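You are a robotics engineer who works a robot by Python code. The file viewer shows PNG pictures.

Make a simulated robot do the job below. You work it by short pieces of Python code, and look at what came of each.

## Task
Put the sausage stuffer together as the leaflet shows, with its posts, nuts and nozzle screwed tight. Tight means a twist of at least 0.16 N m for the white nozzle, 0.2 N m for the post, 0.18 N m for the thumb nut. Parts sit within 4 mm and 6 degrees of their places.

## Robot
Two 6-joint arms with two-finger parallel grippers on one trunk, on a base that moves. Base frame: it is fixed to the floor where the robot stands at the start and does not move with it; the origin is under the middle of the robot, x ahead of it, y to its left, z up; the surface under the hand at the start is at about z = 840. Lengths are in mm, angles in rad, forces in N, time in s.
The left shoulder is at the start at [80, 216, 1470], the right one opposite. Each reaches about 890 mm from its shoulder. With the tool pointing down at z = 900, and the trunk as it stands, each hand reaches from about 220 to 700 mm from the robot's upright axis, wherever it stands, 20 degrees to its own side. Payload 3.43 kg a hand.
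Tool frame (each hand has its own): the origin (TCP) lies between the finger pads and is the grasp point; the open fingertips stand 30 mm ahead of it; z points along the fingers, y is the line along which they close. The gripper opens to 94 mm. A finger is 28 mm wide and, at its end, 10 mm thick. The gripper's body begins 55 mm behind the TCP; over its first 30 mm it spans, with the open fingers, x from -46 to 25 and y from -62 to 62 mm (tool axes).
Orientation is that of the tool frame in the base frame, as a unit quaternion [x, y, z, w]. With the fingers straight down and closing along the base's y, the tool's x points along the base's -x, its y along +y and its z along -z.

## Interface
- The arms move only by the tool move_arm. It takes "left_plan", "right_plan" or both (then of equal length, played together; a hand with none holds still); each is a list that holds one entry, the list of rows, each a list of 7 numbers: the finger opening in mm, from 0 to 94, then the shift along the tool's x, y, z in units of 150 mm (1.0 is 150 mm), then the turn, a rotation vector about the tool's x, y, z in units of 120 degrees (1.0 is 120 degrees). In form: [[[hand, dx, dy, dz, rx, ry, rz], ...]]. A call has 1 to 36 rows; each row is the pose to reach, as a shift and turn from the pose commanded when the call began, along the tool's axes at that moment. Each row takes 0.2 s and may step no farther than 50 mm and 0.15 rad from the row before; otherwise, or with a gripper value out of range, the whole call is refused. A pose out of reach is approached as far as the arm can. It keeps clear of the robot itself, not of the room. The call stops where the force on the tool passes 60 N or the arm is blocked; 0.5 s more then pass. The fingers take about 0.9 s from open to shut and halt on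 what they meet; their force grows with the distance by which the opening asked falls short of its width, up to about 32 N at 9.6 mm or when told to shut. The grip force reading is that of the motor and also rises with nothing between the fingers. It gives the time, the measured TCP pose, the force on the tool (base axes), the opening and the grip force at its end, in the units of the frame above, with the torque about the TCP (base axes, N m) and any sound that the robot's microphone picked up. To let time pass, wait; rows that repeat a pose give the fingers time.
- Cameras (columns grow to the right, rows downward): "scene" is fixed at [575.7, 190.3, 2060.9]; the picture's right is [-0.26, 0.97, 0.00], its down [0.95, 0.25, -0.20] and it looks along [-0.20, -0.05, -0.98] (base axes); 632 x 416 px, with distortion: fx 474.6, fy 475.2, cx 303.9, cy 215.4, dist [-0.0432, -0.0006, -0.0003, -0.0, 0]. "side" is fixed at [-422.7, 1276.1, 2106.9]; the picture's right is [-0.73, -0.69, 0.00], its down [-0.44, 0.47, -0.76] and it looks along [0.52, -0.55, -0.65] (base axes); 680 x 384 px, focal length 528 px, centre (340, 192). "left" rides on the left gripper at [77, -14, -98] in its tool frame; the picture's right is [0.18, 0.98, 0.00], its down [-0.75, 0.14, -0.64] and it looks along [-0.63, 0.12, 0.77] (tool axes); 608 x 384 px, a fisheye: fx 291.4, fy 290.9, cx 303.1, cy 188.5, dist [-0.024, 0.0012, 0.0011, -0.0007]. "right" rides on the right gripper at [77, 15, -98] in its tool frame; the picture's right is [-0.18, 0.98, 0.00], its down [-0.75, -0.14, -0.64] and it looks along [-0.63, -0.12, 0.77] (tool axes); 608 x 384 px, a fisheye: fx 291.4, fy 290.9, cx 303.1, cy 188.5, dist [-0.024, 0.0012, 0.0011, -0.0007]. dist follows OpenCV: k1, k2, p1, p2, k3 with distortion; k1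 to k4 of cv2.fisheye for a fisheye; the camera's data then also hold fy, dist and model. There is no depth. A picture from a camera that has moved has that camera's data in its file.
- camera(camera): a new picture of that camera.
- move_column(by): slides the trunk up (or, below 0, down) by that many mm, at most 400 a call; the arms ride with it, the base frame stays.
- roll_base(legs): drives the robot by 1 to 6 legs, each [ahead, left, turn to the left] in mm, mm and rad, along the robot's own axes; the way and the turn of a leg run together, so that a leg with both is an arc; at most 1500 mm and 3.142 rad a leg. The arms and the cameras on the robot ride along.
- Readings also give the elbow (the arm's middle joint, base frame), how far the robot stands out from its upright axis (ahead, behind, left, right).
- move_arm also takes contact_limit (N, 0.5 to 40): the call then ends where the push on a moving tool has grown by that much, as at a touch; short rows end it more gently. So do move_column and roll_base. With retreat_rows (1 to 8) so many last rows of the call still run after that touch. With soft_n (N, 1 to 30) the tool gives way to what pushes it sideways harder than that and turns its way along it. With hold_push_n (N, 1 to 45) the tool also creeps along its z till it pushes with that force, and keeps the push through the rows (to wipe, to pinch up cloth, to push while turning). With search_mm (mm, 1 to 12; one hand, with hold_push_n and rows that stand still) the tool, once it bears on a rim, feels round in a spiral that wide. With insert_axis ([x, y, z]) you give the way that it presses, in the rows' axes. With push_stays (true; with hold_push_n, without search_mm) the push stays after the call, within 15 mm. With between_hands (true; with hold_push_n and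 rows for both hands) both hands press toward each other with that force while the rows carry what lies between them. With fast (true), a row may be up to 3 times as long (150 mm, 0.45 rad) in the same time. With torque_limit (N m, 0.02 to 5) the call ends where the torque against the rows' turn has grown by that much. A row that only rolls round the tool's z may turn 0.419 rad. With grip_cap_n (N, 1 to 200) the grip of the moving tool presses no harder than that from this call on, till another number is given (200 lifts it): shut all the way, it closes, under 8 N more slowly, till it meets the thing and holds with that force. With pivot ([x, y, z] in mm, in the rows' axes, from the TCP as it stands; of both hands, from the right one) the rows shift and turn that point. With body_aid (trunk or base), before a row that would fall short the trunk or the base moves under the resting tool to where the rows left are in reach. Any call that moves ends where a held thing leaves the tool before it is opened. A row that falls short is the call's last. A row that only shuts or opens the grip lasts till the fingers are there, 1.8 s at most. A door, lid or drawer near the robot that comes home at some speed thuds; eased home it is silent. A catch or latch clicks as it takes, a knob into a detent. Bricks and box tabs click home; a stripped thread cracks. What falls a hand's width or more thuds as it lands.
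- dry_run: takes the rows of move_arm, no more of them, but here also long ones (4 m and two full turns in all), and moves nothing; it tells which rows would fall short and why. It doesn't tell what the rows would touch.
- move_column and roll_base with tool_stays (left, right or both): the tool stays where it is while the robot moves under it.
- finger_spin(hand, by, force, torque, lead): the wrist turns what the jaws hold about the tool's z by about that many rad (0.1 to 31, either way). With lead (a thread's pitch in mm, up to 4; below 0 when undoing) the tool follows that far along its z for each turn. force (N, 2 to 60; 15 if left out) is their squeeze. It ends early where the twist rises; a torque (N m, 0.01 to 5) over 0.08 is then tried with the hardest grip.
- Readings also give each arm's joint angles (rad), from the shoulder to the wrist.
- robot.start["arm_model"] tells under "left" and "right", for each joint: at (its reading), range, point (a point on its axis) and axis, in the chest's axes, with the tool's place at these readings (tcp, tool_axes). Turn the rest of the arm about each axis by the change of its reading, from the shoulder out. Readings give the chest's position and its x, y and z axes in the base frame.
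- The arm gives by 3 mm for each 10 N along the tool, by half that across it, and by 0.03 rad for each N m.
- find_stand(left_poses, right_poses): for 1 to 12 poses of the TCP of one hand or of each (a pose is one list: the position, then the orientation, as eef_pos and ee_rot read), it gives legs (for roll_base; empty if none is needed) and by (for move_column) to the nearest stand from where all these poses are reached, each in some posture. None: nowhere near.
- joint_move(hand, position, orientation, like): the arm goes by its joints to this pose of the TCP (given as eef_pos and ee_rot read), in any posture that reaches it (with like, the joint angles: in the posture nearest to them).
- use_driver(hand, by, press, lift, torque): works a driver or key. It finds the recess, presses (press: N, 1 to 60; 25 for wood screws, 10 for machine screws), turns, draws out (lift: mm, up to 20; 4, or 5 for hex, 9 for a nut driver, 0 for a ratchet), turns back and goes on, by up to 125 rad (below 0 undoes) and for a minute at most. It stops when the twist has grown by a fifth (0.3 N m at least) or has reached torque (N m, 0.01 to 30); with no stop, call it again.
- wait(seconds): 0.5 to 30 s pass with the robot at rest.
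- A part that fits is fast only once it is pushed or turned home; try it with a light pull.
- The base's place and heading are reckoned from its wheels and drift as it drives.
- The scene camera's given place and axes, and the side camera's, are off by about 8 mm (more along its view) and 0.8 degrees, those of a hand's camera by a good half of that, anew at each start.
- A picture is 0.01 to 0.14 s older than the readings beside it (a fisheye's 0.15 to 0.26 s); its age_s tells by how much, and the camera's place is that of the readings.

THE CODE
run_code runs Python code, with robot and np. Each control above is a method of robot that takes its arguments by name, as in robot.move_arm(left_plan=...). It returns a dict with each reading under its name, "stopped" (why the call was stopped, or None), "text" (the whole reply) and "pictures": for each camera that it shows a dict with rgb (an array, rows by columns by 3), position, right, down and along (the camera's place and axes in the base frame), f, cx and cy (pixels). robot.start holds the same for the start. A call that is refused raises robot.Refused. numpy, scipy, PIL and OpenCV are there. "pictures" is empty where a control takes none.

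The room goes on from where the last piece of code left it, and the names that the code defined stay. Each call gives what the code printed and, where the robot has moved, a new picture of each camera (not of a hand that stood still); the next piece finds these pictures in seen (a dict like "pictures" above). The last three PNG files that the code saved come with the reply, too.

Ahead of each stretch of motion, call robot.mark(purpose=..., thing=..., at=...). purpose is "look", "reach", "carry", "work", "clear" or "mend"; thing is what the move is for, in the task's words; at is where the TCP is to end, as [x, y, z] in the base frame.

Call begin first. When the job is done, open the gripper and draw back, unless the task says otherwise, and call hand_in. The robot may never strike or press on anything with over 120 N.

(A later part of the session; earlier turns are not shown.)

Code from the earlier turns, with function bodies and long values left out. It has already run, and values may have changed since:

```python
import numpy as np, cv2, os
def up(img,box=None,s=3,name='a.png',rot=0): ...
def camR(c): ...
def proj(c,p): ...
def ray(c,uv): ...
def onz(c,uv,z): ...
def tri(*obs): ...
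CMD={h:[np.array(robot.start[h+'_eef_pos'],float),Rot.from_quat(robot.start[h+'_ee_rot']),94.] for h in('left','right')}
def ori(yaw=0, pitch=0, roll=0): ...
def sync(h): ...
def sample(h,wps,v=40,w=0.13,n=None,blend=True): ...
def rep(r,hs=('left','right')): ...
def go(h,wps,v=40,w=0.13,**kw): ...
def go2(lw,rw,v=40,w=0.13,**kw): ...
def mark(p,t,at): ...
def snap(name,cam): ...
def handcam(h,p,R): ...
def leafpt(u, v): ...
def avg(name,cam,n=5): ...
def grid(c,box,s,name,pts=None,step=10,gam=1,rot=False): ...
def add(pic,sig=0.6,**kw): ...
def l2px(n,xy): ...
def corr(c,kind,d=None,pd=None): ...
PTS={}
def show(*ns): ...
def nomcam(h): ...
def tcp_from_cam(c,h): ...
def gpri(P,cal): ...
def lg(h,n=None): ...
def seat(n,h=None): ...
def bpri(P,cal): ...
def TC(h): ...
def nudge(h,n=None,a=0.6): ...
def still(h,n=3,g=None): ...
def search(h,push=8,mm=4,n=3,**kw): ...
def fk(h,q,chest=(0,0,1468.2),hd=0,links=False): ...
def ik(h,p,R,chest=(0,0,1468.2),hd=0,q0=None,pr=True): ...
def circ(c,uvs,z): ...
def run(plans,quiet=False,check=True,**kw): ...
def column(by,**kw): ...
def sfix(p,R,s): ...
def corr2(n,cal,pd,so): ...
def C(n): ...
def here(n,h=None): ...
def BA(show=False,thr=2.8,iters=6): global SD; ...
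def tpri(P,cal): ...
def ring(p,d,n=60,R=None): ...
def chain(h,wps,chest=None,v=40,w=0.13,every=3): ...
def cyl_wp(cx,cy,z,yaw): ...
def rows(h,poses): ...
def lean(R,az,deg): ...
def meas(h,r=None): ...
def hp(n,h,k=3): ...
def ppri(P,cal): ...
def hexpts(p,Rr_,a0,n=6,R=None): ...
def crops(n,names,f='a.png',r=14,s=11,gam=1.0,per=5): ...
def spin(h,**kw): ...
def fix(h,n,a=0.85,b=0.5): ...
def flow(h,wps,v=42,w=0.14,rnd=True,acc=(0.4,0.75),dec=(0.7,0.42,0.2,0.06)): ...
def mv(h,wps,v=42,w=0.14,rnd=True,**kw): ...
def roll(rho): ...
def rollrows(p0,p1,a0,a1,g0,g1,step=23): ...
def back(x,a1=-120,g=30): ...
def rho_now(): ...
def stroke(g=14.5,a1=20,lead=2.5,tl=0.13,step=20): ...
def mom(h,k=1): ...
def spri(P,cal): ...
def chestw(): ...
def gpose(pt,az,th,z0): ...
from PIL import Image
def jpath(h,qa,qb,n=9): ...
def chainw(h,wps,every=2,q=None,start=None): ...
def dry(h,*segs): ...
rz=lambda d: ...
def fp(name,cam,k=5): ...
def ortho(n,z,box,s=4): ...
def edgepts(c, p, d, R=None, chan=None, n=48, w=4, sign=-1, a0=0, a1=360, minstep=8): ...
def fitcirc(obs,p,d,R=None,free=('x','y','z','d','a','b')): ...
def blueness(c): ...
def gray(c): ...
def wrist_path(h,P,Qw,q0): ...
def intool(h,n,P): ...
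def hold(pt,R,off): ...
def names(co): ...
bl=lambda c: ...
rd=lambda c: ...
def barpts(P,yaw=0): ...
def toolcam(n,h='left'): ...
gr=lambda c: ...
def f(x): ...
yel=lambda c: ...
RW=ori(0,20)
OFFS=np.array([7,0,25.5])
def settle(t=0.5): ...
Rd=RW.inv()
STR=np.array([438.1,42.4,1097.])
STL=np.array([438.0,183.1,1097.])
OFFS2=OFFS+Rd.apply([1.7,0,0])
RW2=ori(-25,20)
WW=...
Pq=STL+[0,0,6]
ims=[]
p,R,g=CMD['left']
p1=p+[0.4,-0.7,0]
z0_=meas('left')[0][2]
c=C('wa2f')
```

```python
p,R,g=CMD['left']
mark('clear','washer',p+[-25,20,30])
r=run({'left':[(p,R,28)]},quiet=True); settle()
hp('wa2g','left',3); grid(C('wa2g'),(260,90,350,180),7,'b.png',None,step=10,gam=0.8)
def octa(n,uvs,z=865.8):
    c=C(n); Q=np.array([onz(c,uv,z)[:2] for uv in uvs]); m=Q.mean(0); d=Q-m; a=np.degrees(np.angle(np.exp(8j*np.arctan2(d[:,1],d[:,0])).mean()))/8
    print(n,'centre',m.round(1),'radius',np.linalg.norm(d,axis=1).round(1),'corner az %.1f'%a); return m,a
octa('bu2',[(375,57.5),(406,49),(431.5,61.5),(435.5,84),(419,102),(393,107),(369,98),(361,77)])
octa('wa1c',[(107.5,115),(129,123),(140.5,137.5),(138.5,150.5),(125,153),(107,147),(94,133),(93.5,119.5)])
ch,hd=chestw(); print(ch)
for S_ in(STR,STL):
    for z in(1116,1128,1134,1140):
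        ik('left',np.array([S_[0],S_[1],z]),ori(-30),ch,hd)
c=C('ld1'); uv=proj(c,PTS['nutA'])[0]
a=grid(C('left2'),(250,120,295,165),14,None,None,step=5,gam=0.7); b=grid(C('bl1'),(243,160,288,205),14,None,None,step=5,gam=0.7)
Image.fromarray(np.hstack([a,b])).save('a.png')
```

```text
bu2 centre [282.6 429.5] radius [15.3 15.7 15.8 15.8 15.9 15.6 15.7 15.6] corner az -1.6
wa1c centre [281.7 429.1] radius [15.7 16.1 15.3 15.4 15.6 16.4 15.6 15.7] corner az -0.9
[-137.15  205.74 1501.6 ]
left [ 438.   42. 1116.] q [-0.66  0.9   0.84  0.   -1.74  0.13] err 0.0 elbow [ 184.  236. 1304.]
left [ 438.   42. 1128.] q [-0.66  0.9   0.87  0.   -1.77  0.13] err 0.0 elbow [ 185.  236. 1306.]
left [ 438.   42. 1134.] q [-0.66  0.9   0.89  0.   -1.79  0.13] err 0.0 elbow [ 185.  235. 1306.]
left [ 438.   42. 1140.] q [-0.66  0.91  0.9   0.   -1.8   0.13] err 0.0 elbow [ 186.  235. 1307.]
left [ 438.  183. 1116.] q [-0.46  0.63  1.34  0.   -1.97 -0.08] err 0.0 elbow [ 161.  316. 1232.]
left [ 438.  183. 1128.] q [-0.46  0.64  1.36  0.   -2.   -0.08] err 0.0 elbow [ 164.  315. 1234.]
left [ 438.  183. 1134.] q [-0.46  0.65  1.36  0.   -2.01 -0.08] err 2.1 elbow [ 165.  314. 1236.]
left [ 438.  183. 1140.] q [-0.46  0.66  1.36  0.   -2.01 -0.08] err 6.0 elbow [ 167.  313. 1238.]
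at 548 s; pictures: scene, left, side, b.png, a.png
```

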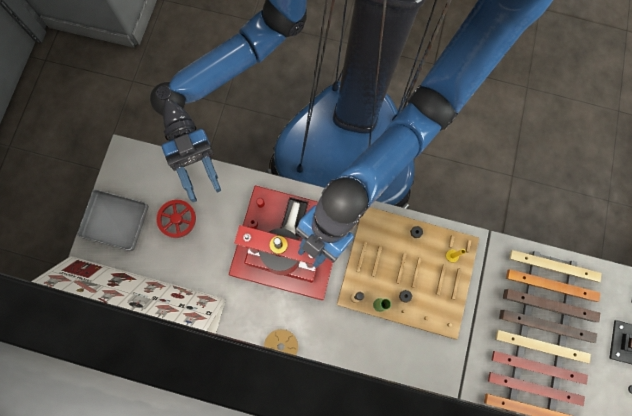

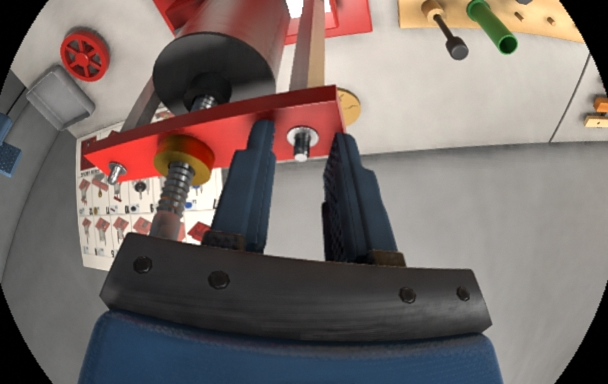

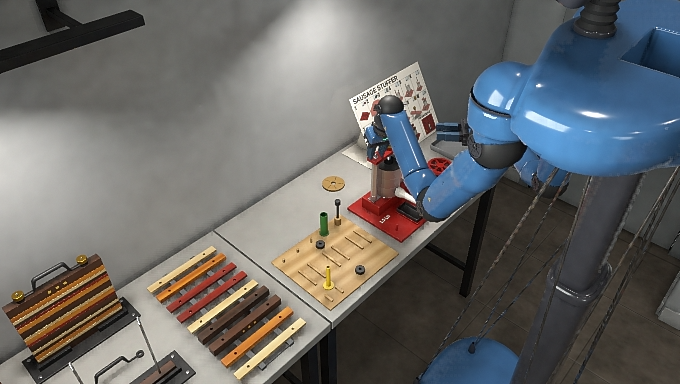

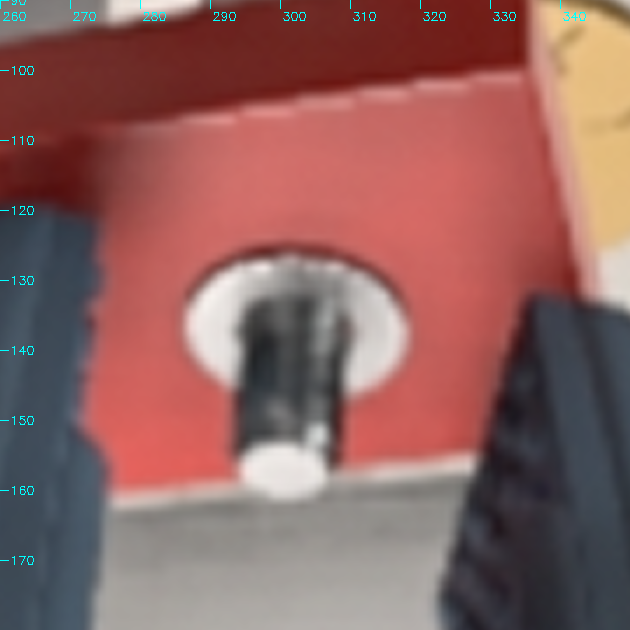

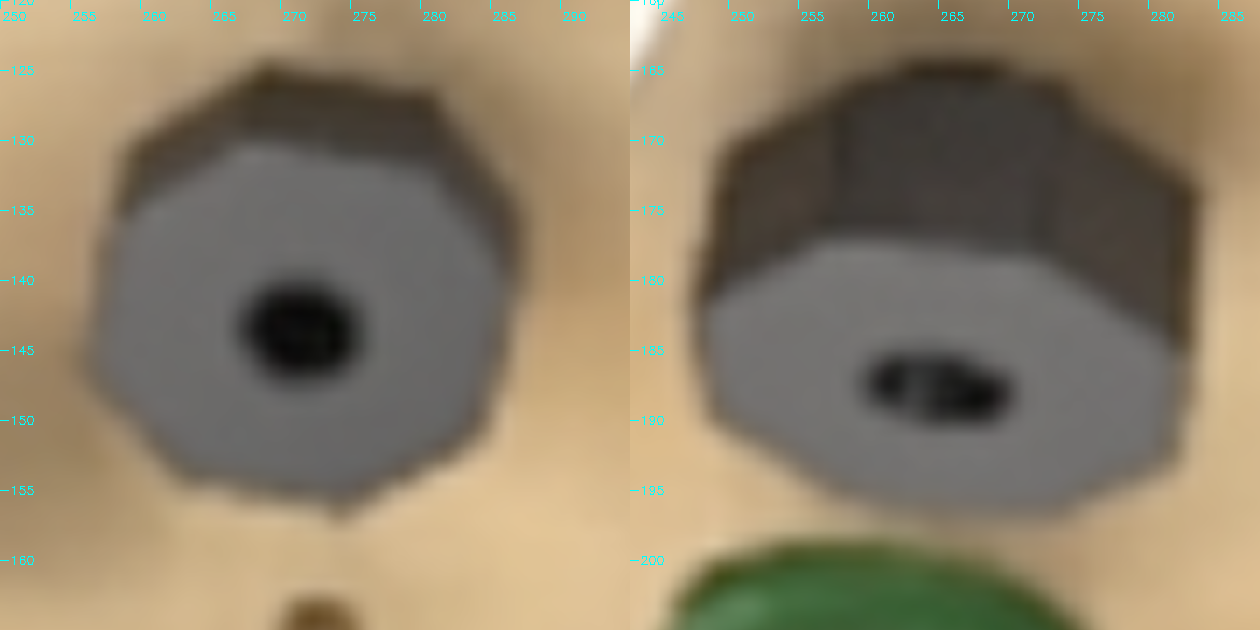

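```python
octa('left2',[(267,130),(280.5,131.8),(286.5,140.5),(284.5,151),(274.5,156.8),(263,154.5),(255.8,146.5),(258.2,135.7)])
octa('bl1',[(256.7,177),(272.3,178.3),(282.5,185.5),(282,193),(273,197),(258.5,195.8),(249,190),(247.8,182)])
p,R,g=CMD['left']
RN=ori(-23.7); NB=np.array([282.3,429.2,865.8]); pgN=NB+[0,0,11.4]; preN=pgN+[0,0,38]
mark('reach','thumb nut',pgN)
WL=[(p+[-8,5,20],R,30,18),((395,240,1132),ori(-25,21),36,34),((305,395,1000),ori(-24,8),44),(preN,RN,44)]
r=mv('left',WL); settle()
hp('nb1','left',4); lg('left','nb1'); c=C('nb1')
def octpts(P,az,R=None,r=15.7):
    a=np.radians(az+45*np.arange(8)); q=np.c_[np.cos(a),np.sin(a),0*a]*r; return np.array(P)+(q if R is None else R.apply(q))
grid(c,(250,70,360,180),8,'a.png',proj(c,np.vstack([octpts(NB,-1.2),ring(NB,8,16)])),step=10,gam=0.6)
```

```text
left2 centre [449.2 435.1] radius [15.5 16.1 15.4 15.5 15.9 15.6 15.8 15.2] corner az 18.5
bl1 centre [448.4 436.6] radius [15.8 15.8 15.3 15.4 15.5 15.6 15.3 15.4] corner az 18.1
t 551.6 stopped: None
  left [282.68 428.92 914.8 ] z [0.002, 0.002, -1.0] yaw -24.2 F [-1.0, 0.6, -0.7] M [-0.03, -0.01, 0.01] w 44.3 gf 0.0 q [0.016, -0.044, 0.0, 1.674, 0.0, -1.628, -0.445]
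  > left joints allow a turn about the tool's z of: [2.443, -3.316]
read-cmd / cam-cmd [ 0.58 -0.28 -0.2 ] [ 0.09 -0.14 -0.53] [0.39 1.07 0.14] [ 0.04 -0.26 -0.44]
at 552 s; pictures: scene, left, side, a.png
```

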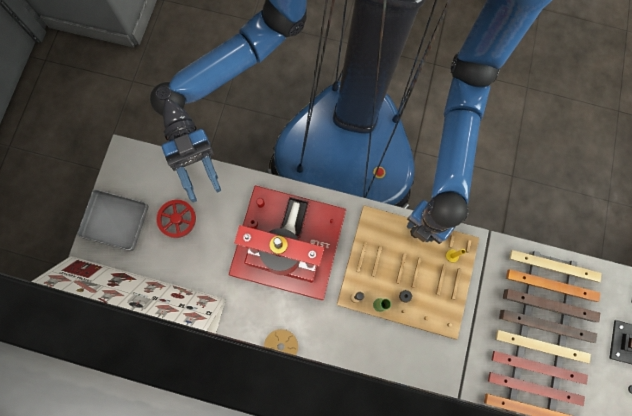

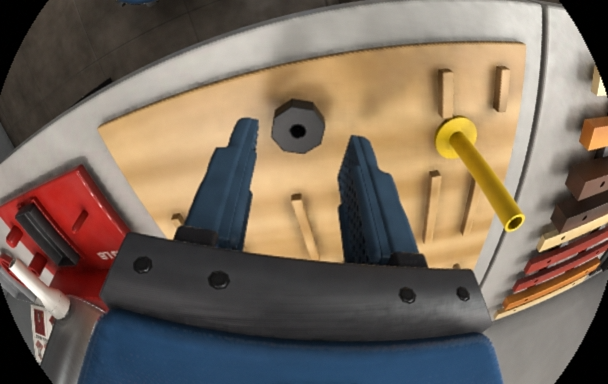

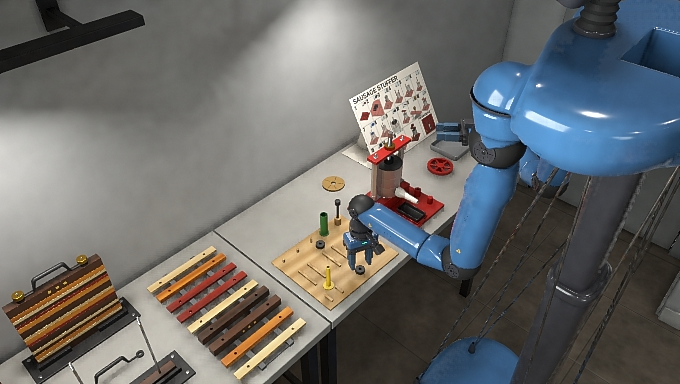

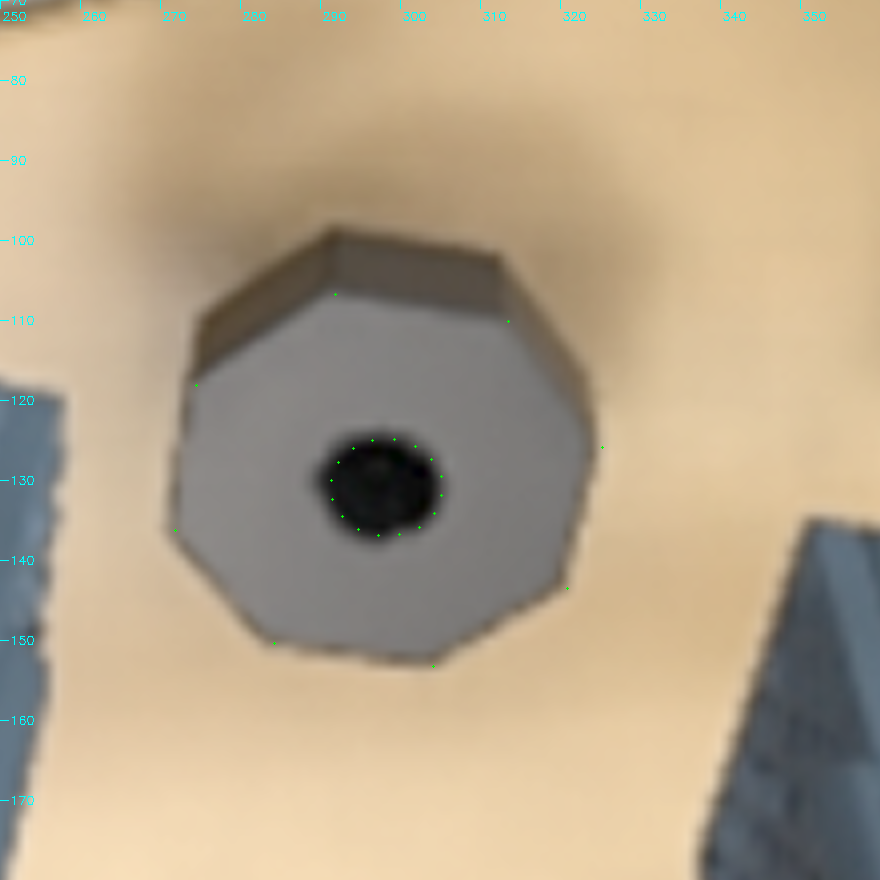

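```python
pgN=NB+[-0.5,-1.0,12.6]
r=mv('left',[(pgN,RN,40)],v=16); settle()
hp('nb2','left',4); lg('left','nb2'); tc=toolcam('nb2')
Pn=np.array([0,0,12.6])
grid(tc,(235,120,355,240),8,'a.png',proj(tc,np.vstack([octpts(Pn,22.5),ring(Pn,8,16)])),step=10,gam=0.6)
```

```text
t 553.7 stopped: None
  left [283.98 429.13 876.9 ] z [0.0, 0.0, -1.0] yaw -24.2 F [-1.1, -1.0, 1.1] M [0.01, -0.01, 0.02] w 40.6 gf 0.0 q [0.016, -0.03, 0.0, 1.543, 0.0, -1.513, -0.443]
  > left joints allow a turn about the tool's z of: [2.443, -3.316]
read-cmd / cam-cmd [ 2.08  1.03 -1.5 ] [-0.   -0.   -0.53] [ 2.73  1.41 -0.68] [ 0.04 -0.18 -0.48]
at 554 s; pictures: scene, left, side, a.png
```

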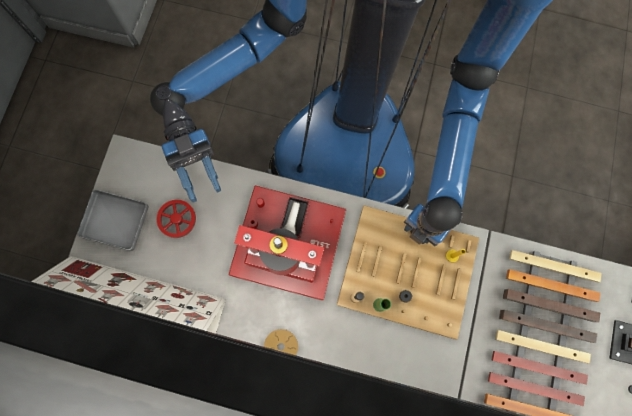

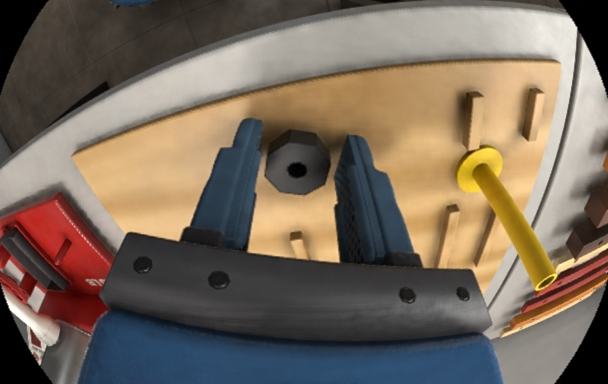

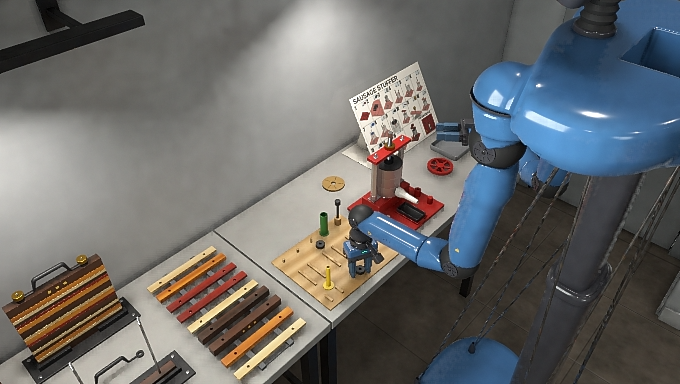

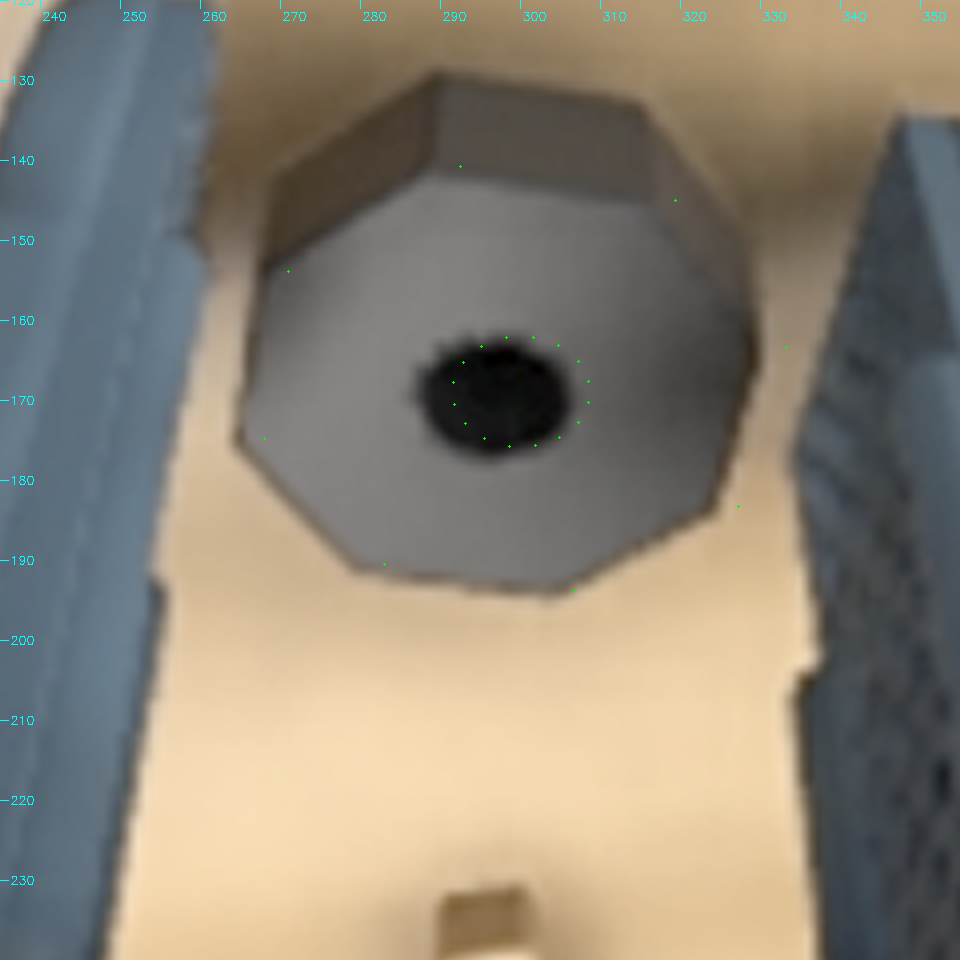

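```python
p,R,g=CMD['left']
run({'left':[(p,R,15)]},grip_cap_n=200)
hp('nb3','left',4); tc=toolcam('nb3')
uv=edgepts(tc,Pn,8.4,chan=gray(tc),w=4,sign=1,n=30)
for z in(11,11.8,12.6): fitcirc([(tc,uv)],(0,0,z),8.4,free=('x','y','d'))
OFFN=np.array([0.2,0,32.0]); RN1=ori(-24)
mark('carry','thumb nut',hold(STR,RN1,OFFN)[0])
WN=[(p+[0,0,25],R,None,20),((300,390,985),ori(-24,5)),((355,235,1120),ori(-24,15)),((378,115,1148),ori(-24,9)),((408,52,1146),ori(-24,2),None,30),hold(STR+[0,0,5],RN1,OFFN)+(None,16)]
chainw('left',WN,every=3)
r=mv('left',WN,v=42); settle()
hp('nb4','left',4); hp('ob29','right',6); lg('left','nb4')
Pq=STR+[0,0,5]
c=C('ob29'); grid(c,(325,55,390,110),14,'a.png',proj(c,np.vstack([ring(STR,6,12),ring(Pq,20,24),ring(Pq,8,12)])),step=5,gam=0.6)
c=C('nb4'); grid(c,(240,90,360,210),8,'b.png',proj(c,np.vstack([ring(STR,6,12),ring(STR-[0,0,12.5],16,24),octpts(Pq+[0,0,20.3],-1.5)])),step=10,gam=0.7)
```

```text
t 555.0 stopped: None
  left [283.98 429.13 876.6 ] z [0.0, 0.0, -1.0] yaw -24.2 F [0.7, -0.2, 0.7] M [0.03, 0.0, 0.04] w 28.5 gf 32.3 q [0.016, -0.03, 0.0, 1.543, 0.0, -1.511, -0.443]
  > left_mean force: [0.02, -0.13, 0.09]
  > right_mean force: [-0.37, -0.45, -0.07]
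  > left joints allow a turn about the tool's z of: [2.443, -3.316]
{'x': 0.3, 'y': -0.17, 'z': 11.0, 'd': 9.03, 'a': 0.0, 'b': 0.0} rms 0.25 n 30
{'x': -0.27, 'y': -0.07, 'z': 11.8, 'd': 9.09, 'a': 0.0, 'b': 0.0} rms 0.25 n 30
{'x': -0.85, 'y': 0.03, 'z': 12.6, 'd': 9.16, 'a': 0.0, 'b': 0.0} rms 0.25 n 30
left [282. 428. 886.] q [ 0.01 -0.03  1.57  0.   -1.54 -0.43] err 0.0 elbow [ -34.  422. 1138.]
left [297. 396. 969.] q [-0.07 -0.03  1.83  0.03 -1.73 -0.36] err 0.0 elbow [ -34.  420. 1138.]
left [ 327.  314. 1051.] q [-0.27  0.08  1.96  0.03 -1.87 -0.15] err 0.0 elbow [   5.  405. 1143.]
left [ 357.  221. 1121.] q [-0.46  0.27  1.93 -0.01 -1.95  0.03] err 0.0 elbow [  60.  364. 1163.]
left [ 382.  110. 1147.] q [-0.63  0.55  1.58 -0.03 -1.99  0.19] err 0.0 elbow [ 120.  292. 1213.]
left [ 419.   48. 1142.] q [-0.67  0.82  1.08 -0.01 -1.87  0.24] err 0.0 elbow [ 169.  243. 1281.]
left [ 437.   43. 1134.] q [-0.66  0.9   0.89 -0.   -1.79  0.23] err 0.0 elbow [ 185.  236. 1305.]
left [ 438.   42. 1134.] q [-0.66  0.9   0.88  0.   -1.79  0.23] err 0.0 elbow [ 185.  235. 1307.]
t 559.3 stopped: None
  left [ 437.89   42.25 1134.4 ] z [0.004, -0.001, -1.0] yaw -24.4 F [0.5, 0.5, -0.6] M [0.03, 0.01, -0.01] w 28.8 gf 31.5 q [-0.66, 0.89, 0.0, 0.911, 0.0, -1.798, 0.23]
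  > left joints allow a turn about the tool's z of: [3.142, -2.618]
read-cmd / cam-cmd [-0.39 -0.17  0.5 ] [-0.05 -0.22 -0.37] [-0.7   0.91 -0.22] [-0.25 -0.22 -0.26]
at 560 s; pictures: scene, left, side, a.png, b.png
```

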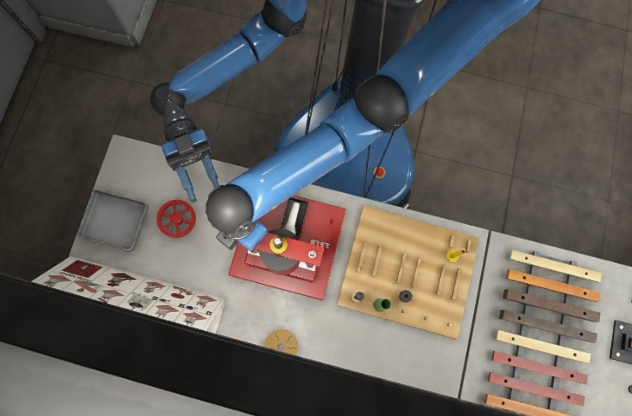

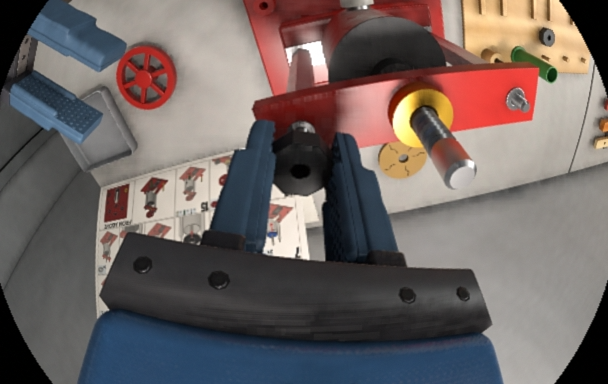

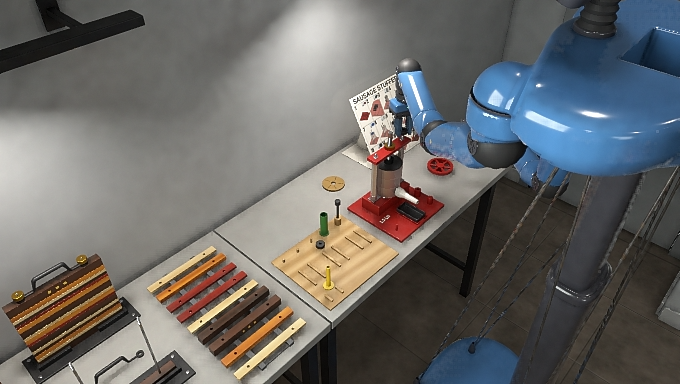

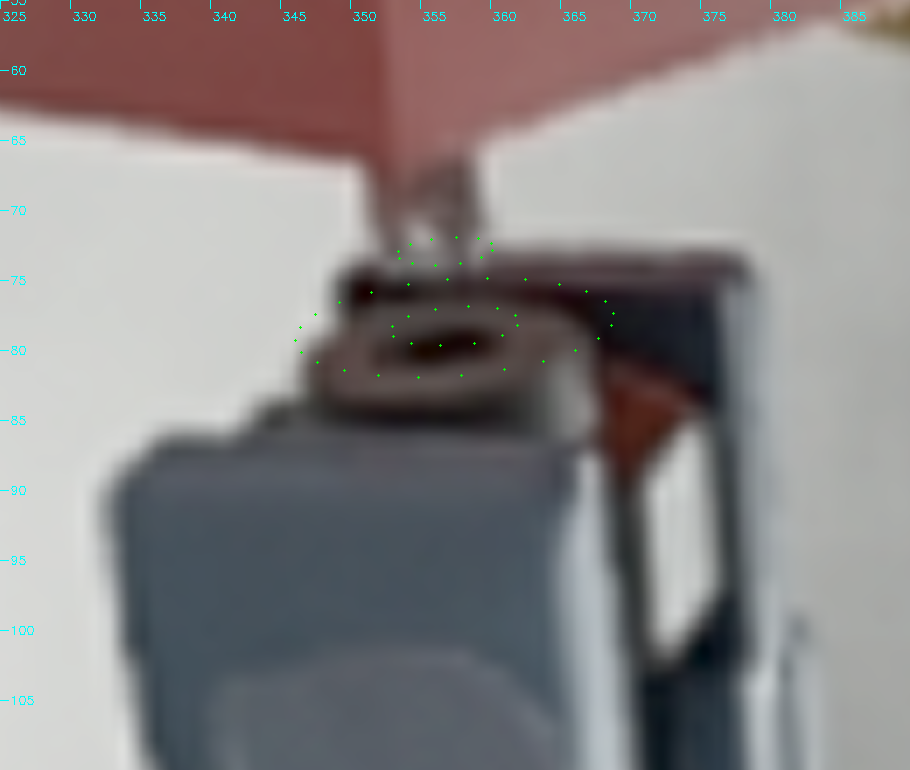

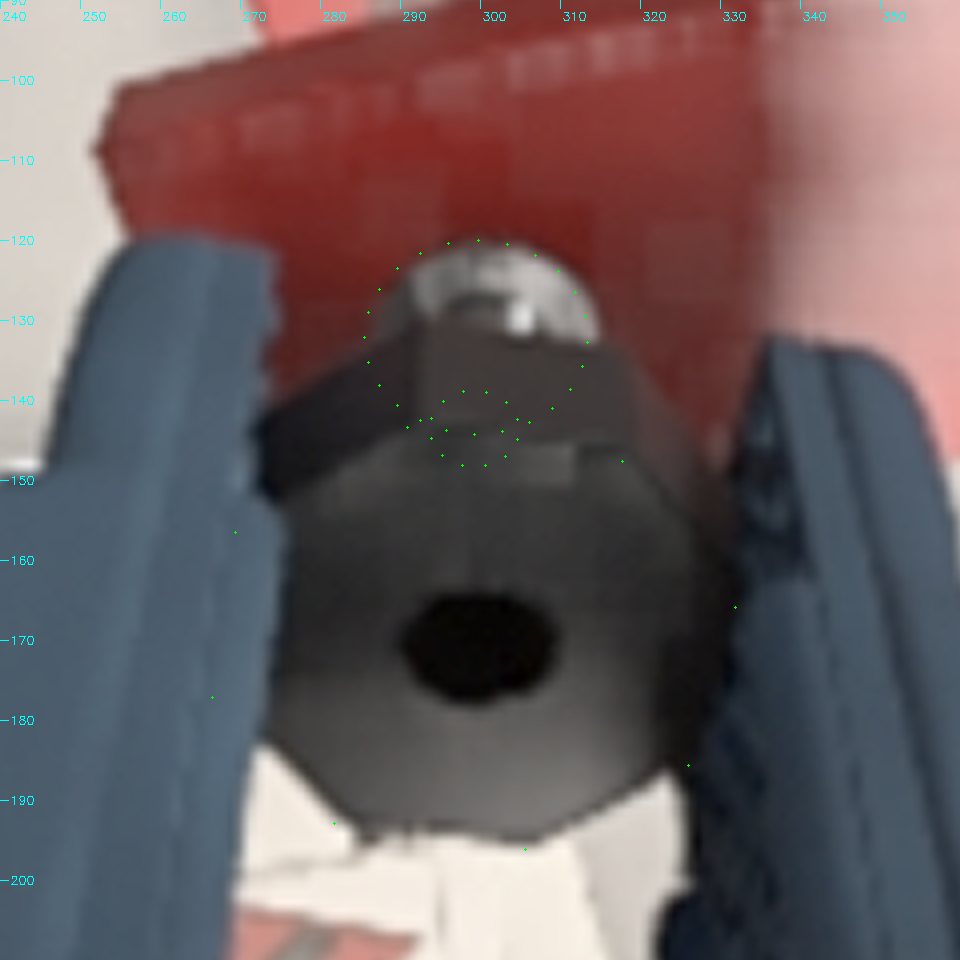

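```python
p,R,g=CMD['left']; p1=p+[0.8,-0.4,0]; z0_=meas('left')[0][2]
r=go('left',[(p1+[0,0,-2],R,g,2),(p1+[0,0,-16],R,g,2)],contact_limit=4); settle()
print('went down',z0_-meas('left')[0][2])
hp('nb5','left',4); hp('ob30','right',6); lg('left','nb5')
c=C('ob30'); grid(c,(325,45,390,100),14,'a.png',None,step=5,gam=0.6)
```

```text
t 561.6 stopped: stopped in row 6 (left hand): the force on the tool changed by as much as was asked; the commanded pose now lies on the row's line, as far along as the tool got
  left [ 438.89   42.75 1127.5 ] z [0.002, -0.0, -1.0] yaw -24.4 F [0.1, 0.7, 0.8] M [0.03, 0.03, 0.02] w 28.8 gf 32.3 q [-0.66, 0.892, 0.0, 0.885, 0.0, -1.775, 0.23]
  > left joints allow a turn about the tool's z of: [3.142, -2.793]
  > stopped in row 6 (left hand): the force on the tool changed by as much as was asked; the commanded pose now lies on the row's line, as far along as the tool got
went down 7.0
read-cmd / cam-cmd [0. 0. 0.] [0. 0. 0.] [-0.22 -0.48 -1.22] [-0.03 -0.09  0.17]
at 562 s; pictures: scene, left, side, a.png
```

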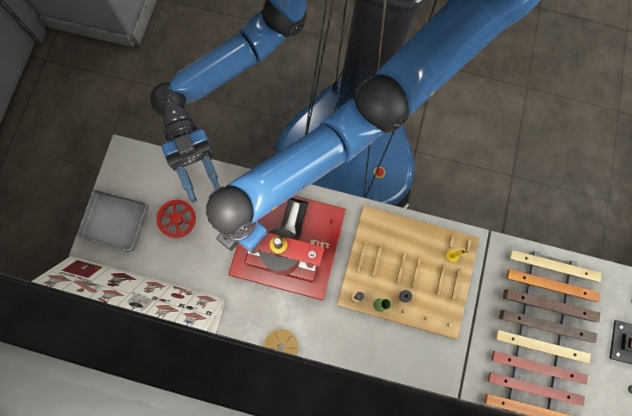

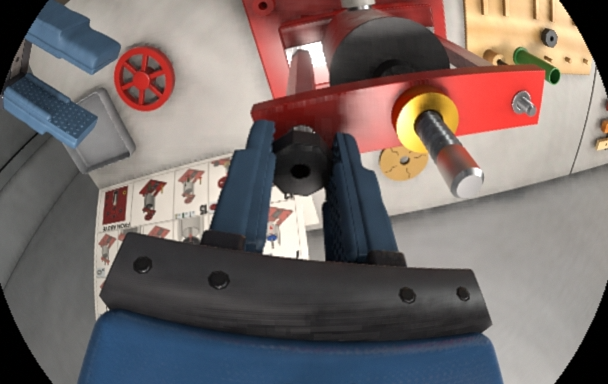

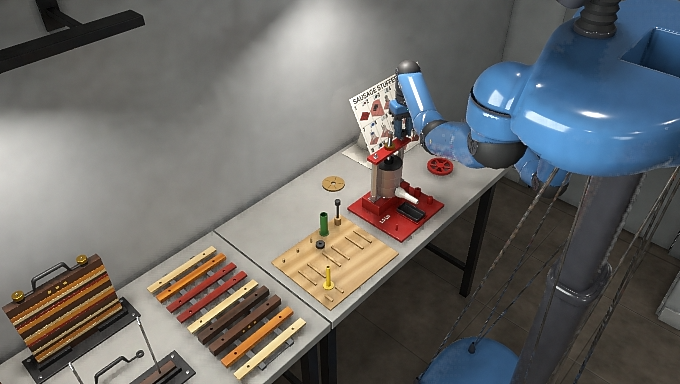

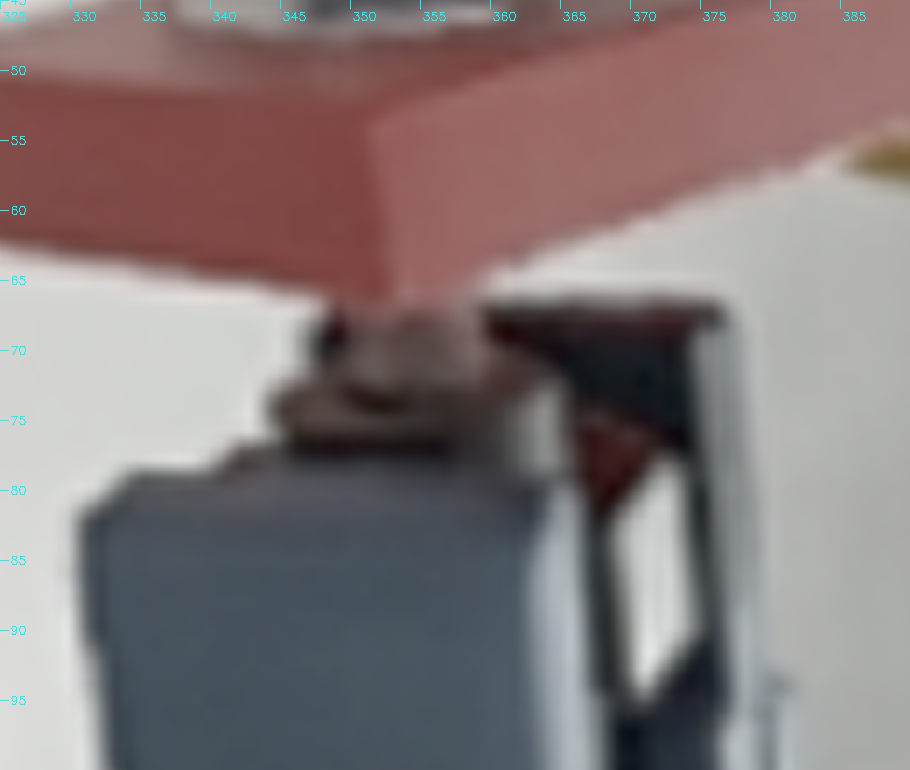

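```python
mark('work','thumb nut',(438.1,42.4,1116.5))
z0_=meas('left')[0][2]
r=search('left',7,3); settle()
print('went down',z0_-meas('left')[0][2])
hp('nb6','left',4); hp('ob31','right',6)
c=C('ob31'); grid(c,(325,45,390,100),14,'a.png',None,step=5,gam=0.6)
```

```text
t 564.5 stopped: stopped in row 3 (left hand): it sank and bears again, or is held from two sides; the commanded pose is now the measured one
  left [ 438.49   42.15 1121.2 ] z [0.001, 0.006, -1.0] yaw -24.3 F [-2.4, 1.3, 0.7] M [-0.06, 0.01, 0.02] w 28.8 gf 32.7 q [-0.66, 0.895, 0.0, 0.859, -0.005, -1.758, 0.23]
  > left_mean force: [-0.49, 0.95, 3.54]
  > right_mean force: [-0.13, -0.27, -0.08]
  > left joints allow a turn about the tool's z of: [3.142, -2.793]
  > the left tool went since the first touch: [-0.4, 0.5, -6.7]
  > stopped in row 3 (left hand): it sank and bears again, or is held from two sides; the commanded pose is now the measured one
went down 6.2999999999999545
at 565 s; pictures: scene, left, side, a.png
```

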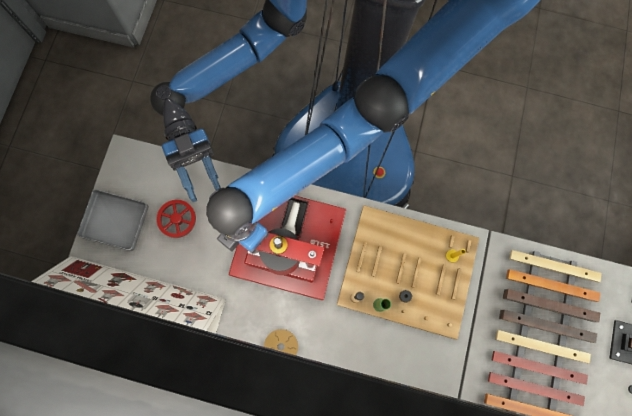

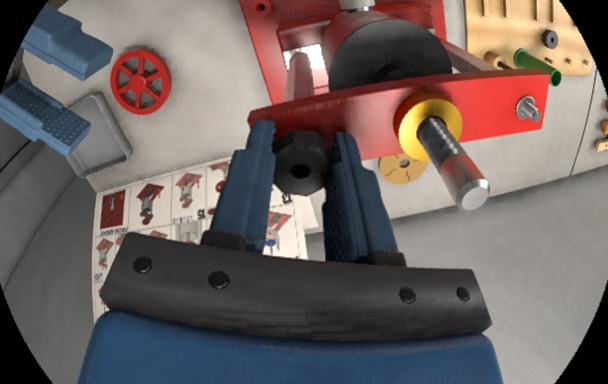

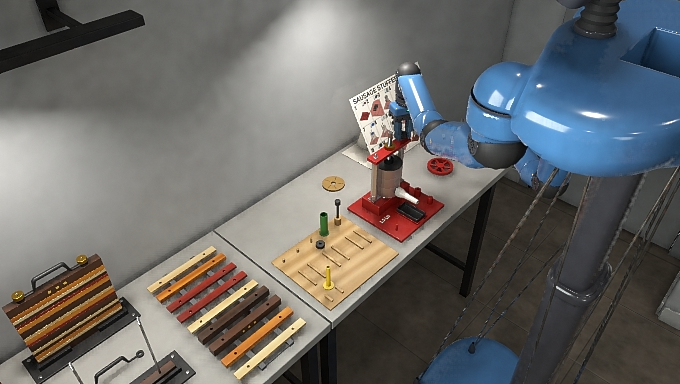

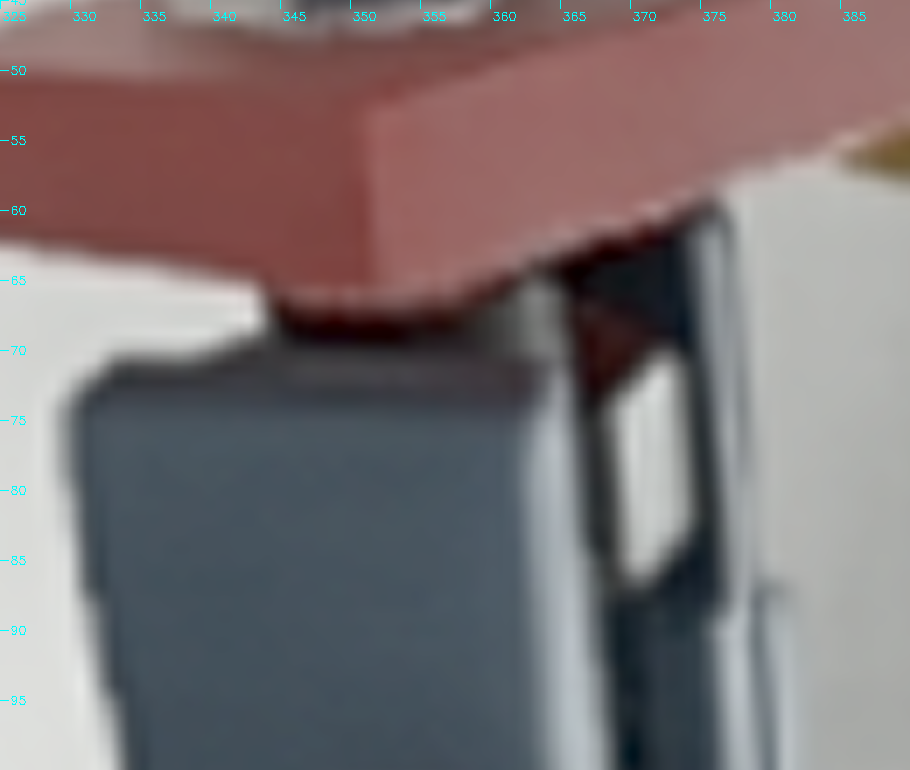

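```python
r=spin('left',by=31,force=20,torque=0.26,lead=1.25); settle()
hp('nb7','left',4); hp('ob32','right',6)
c=C('ob32'); grid(c,(325,45,390,100),14,'a.png',None,step=5,gam=0.6)
```

```text
t 626.3 stopped: None
  left [ 438.09   43.65 1114.8 ] z [0.002, 0.004, -1.0] yaw 175.9 F [0.6, 0.4, 0.1] M [-0.01, -0.02, 0.01] w 45.2 gf 0.0 q [-0.66, 0.888, 0.0, 0.86, -0.007, -1.747, -2.562]
  > left_mean force: [-0.19, -0.47, -0.41]
  > right_mean force: [-0.05, 0.16, 0.06]
  > fingers rolled: 18.5
  > strokes: 7
['fingers rolled: 18.5']
at 627 s; pictures: scene, left, side, a.png
```

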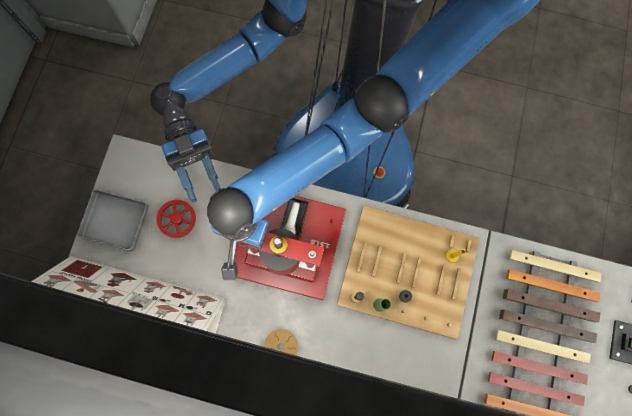

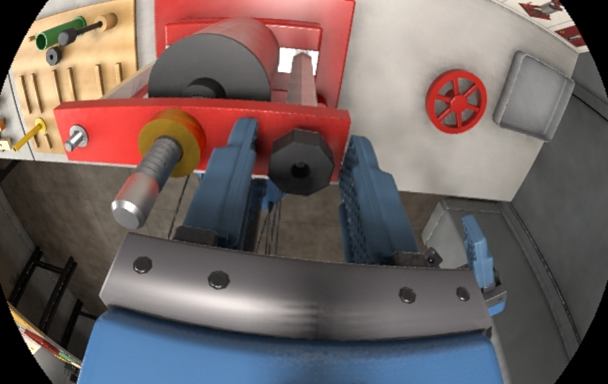

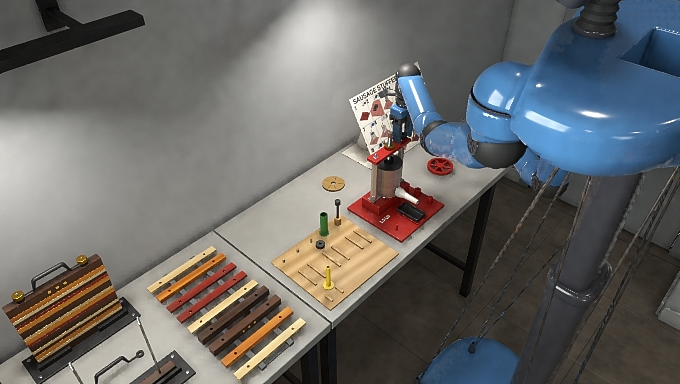

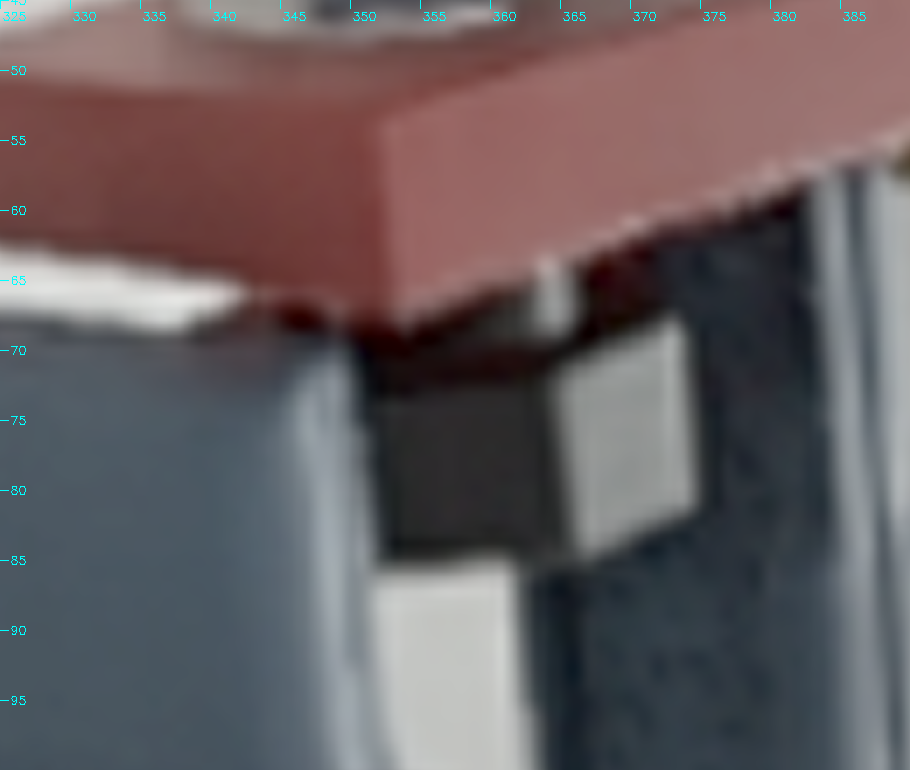

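```python
p,R=here('nb7'); print(p, meas('left')[0])
c=C('ob32')
tips=np.array([p+R.apply([x,y,30]) for x in np.linspace(-14,14,8) for y in(-23,23,-33,33)])
pts=np.vstack([tips,barpts((437.6,112.0,1082.7),90)[:76],ring((438.1,42.4,1104.8),31,16),ring(STR,6,8)])
grid(c,(310,45,400,100),13,'a.png',proj(c,pts),step=5,gam=0.6)
```

```text
[ 437.4    43.65 1115.29] [ 438.09   43.55 1114.8 ]
at 627 s; pictures: a.png
```

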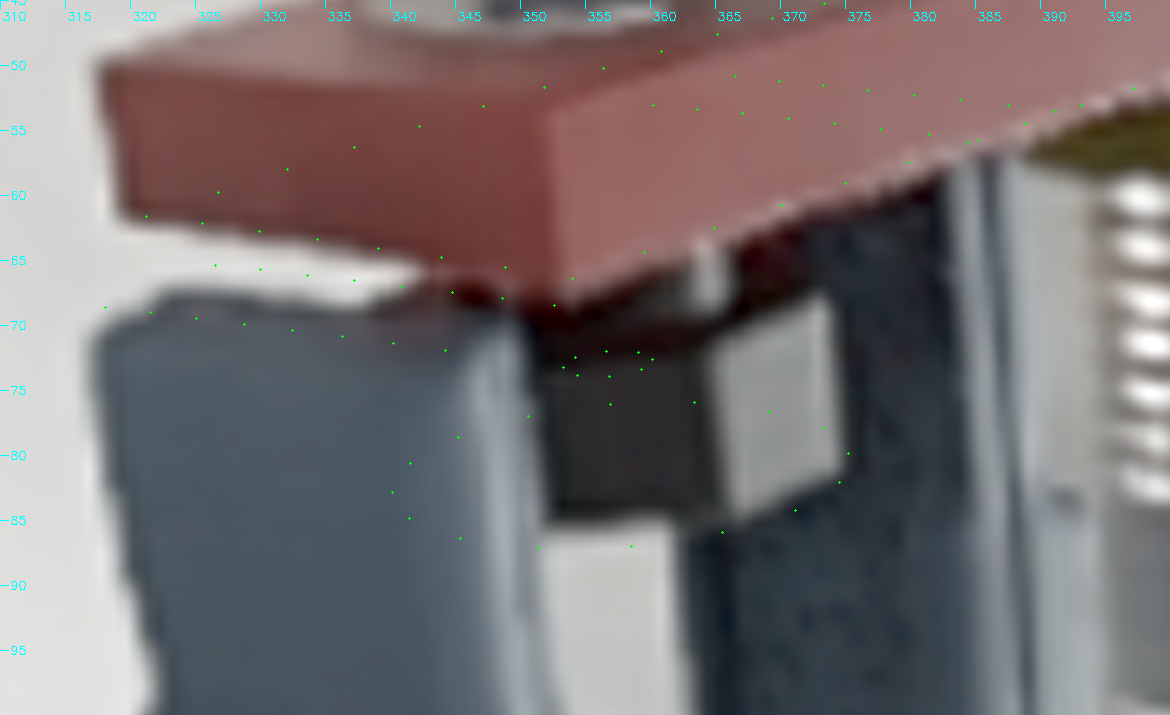

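```python
r=spin('left',by=12,force=20,torque=0.26,lead=1.25); settle()
hp('nb8','left',4); hp('ob33','right',6)
c=C('ob33'); grid(c,(310,45,400,100),13,'a.png',None,step=5,gam=0.6)
```

```text
t 671.2 stopped: the twist at the wrist rose to the torque asked for
  left [ 439.59   42.35 1116.3 ] z [0.006, 0.002, -1.0] yaw 2.8 F [-0.2, -0.3, -0.3] M [0.03, 0.0, 0.02] w 45.2 gf 0.1 q [-0.66, 0.888, 0.0, 0.857, -0.007, -1.742, 0.702]
  > left_mean force: [0.08, 0.12, 0.55]
  > right_mean force: [0.05, -0.04, -0.13]
  > fingers rolled: 7.016
  > strokes: 5
  > stopped: the twist at the wrist rose to the torque asked for
['fingers rolled: 7.016', 'stopped: the twist at the wrist rose to the torque asked for']
at 672 s; pictures: scene, left, side, a.png
```

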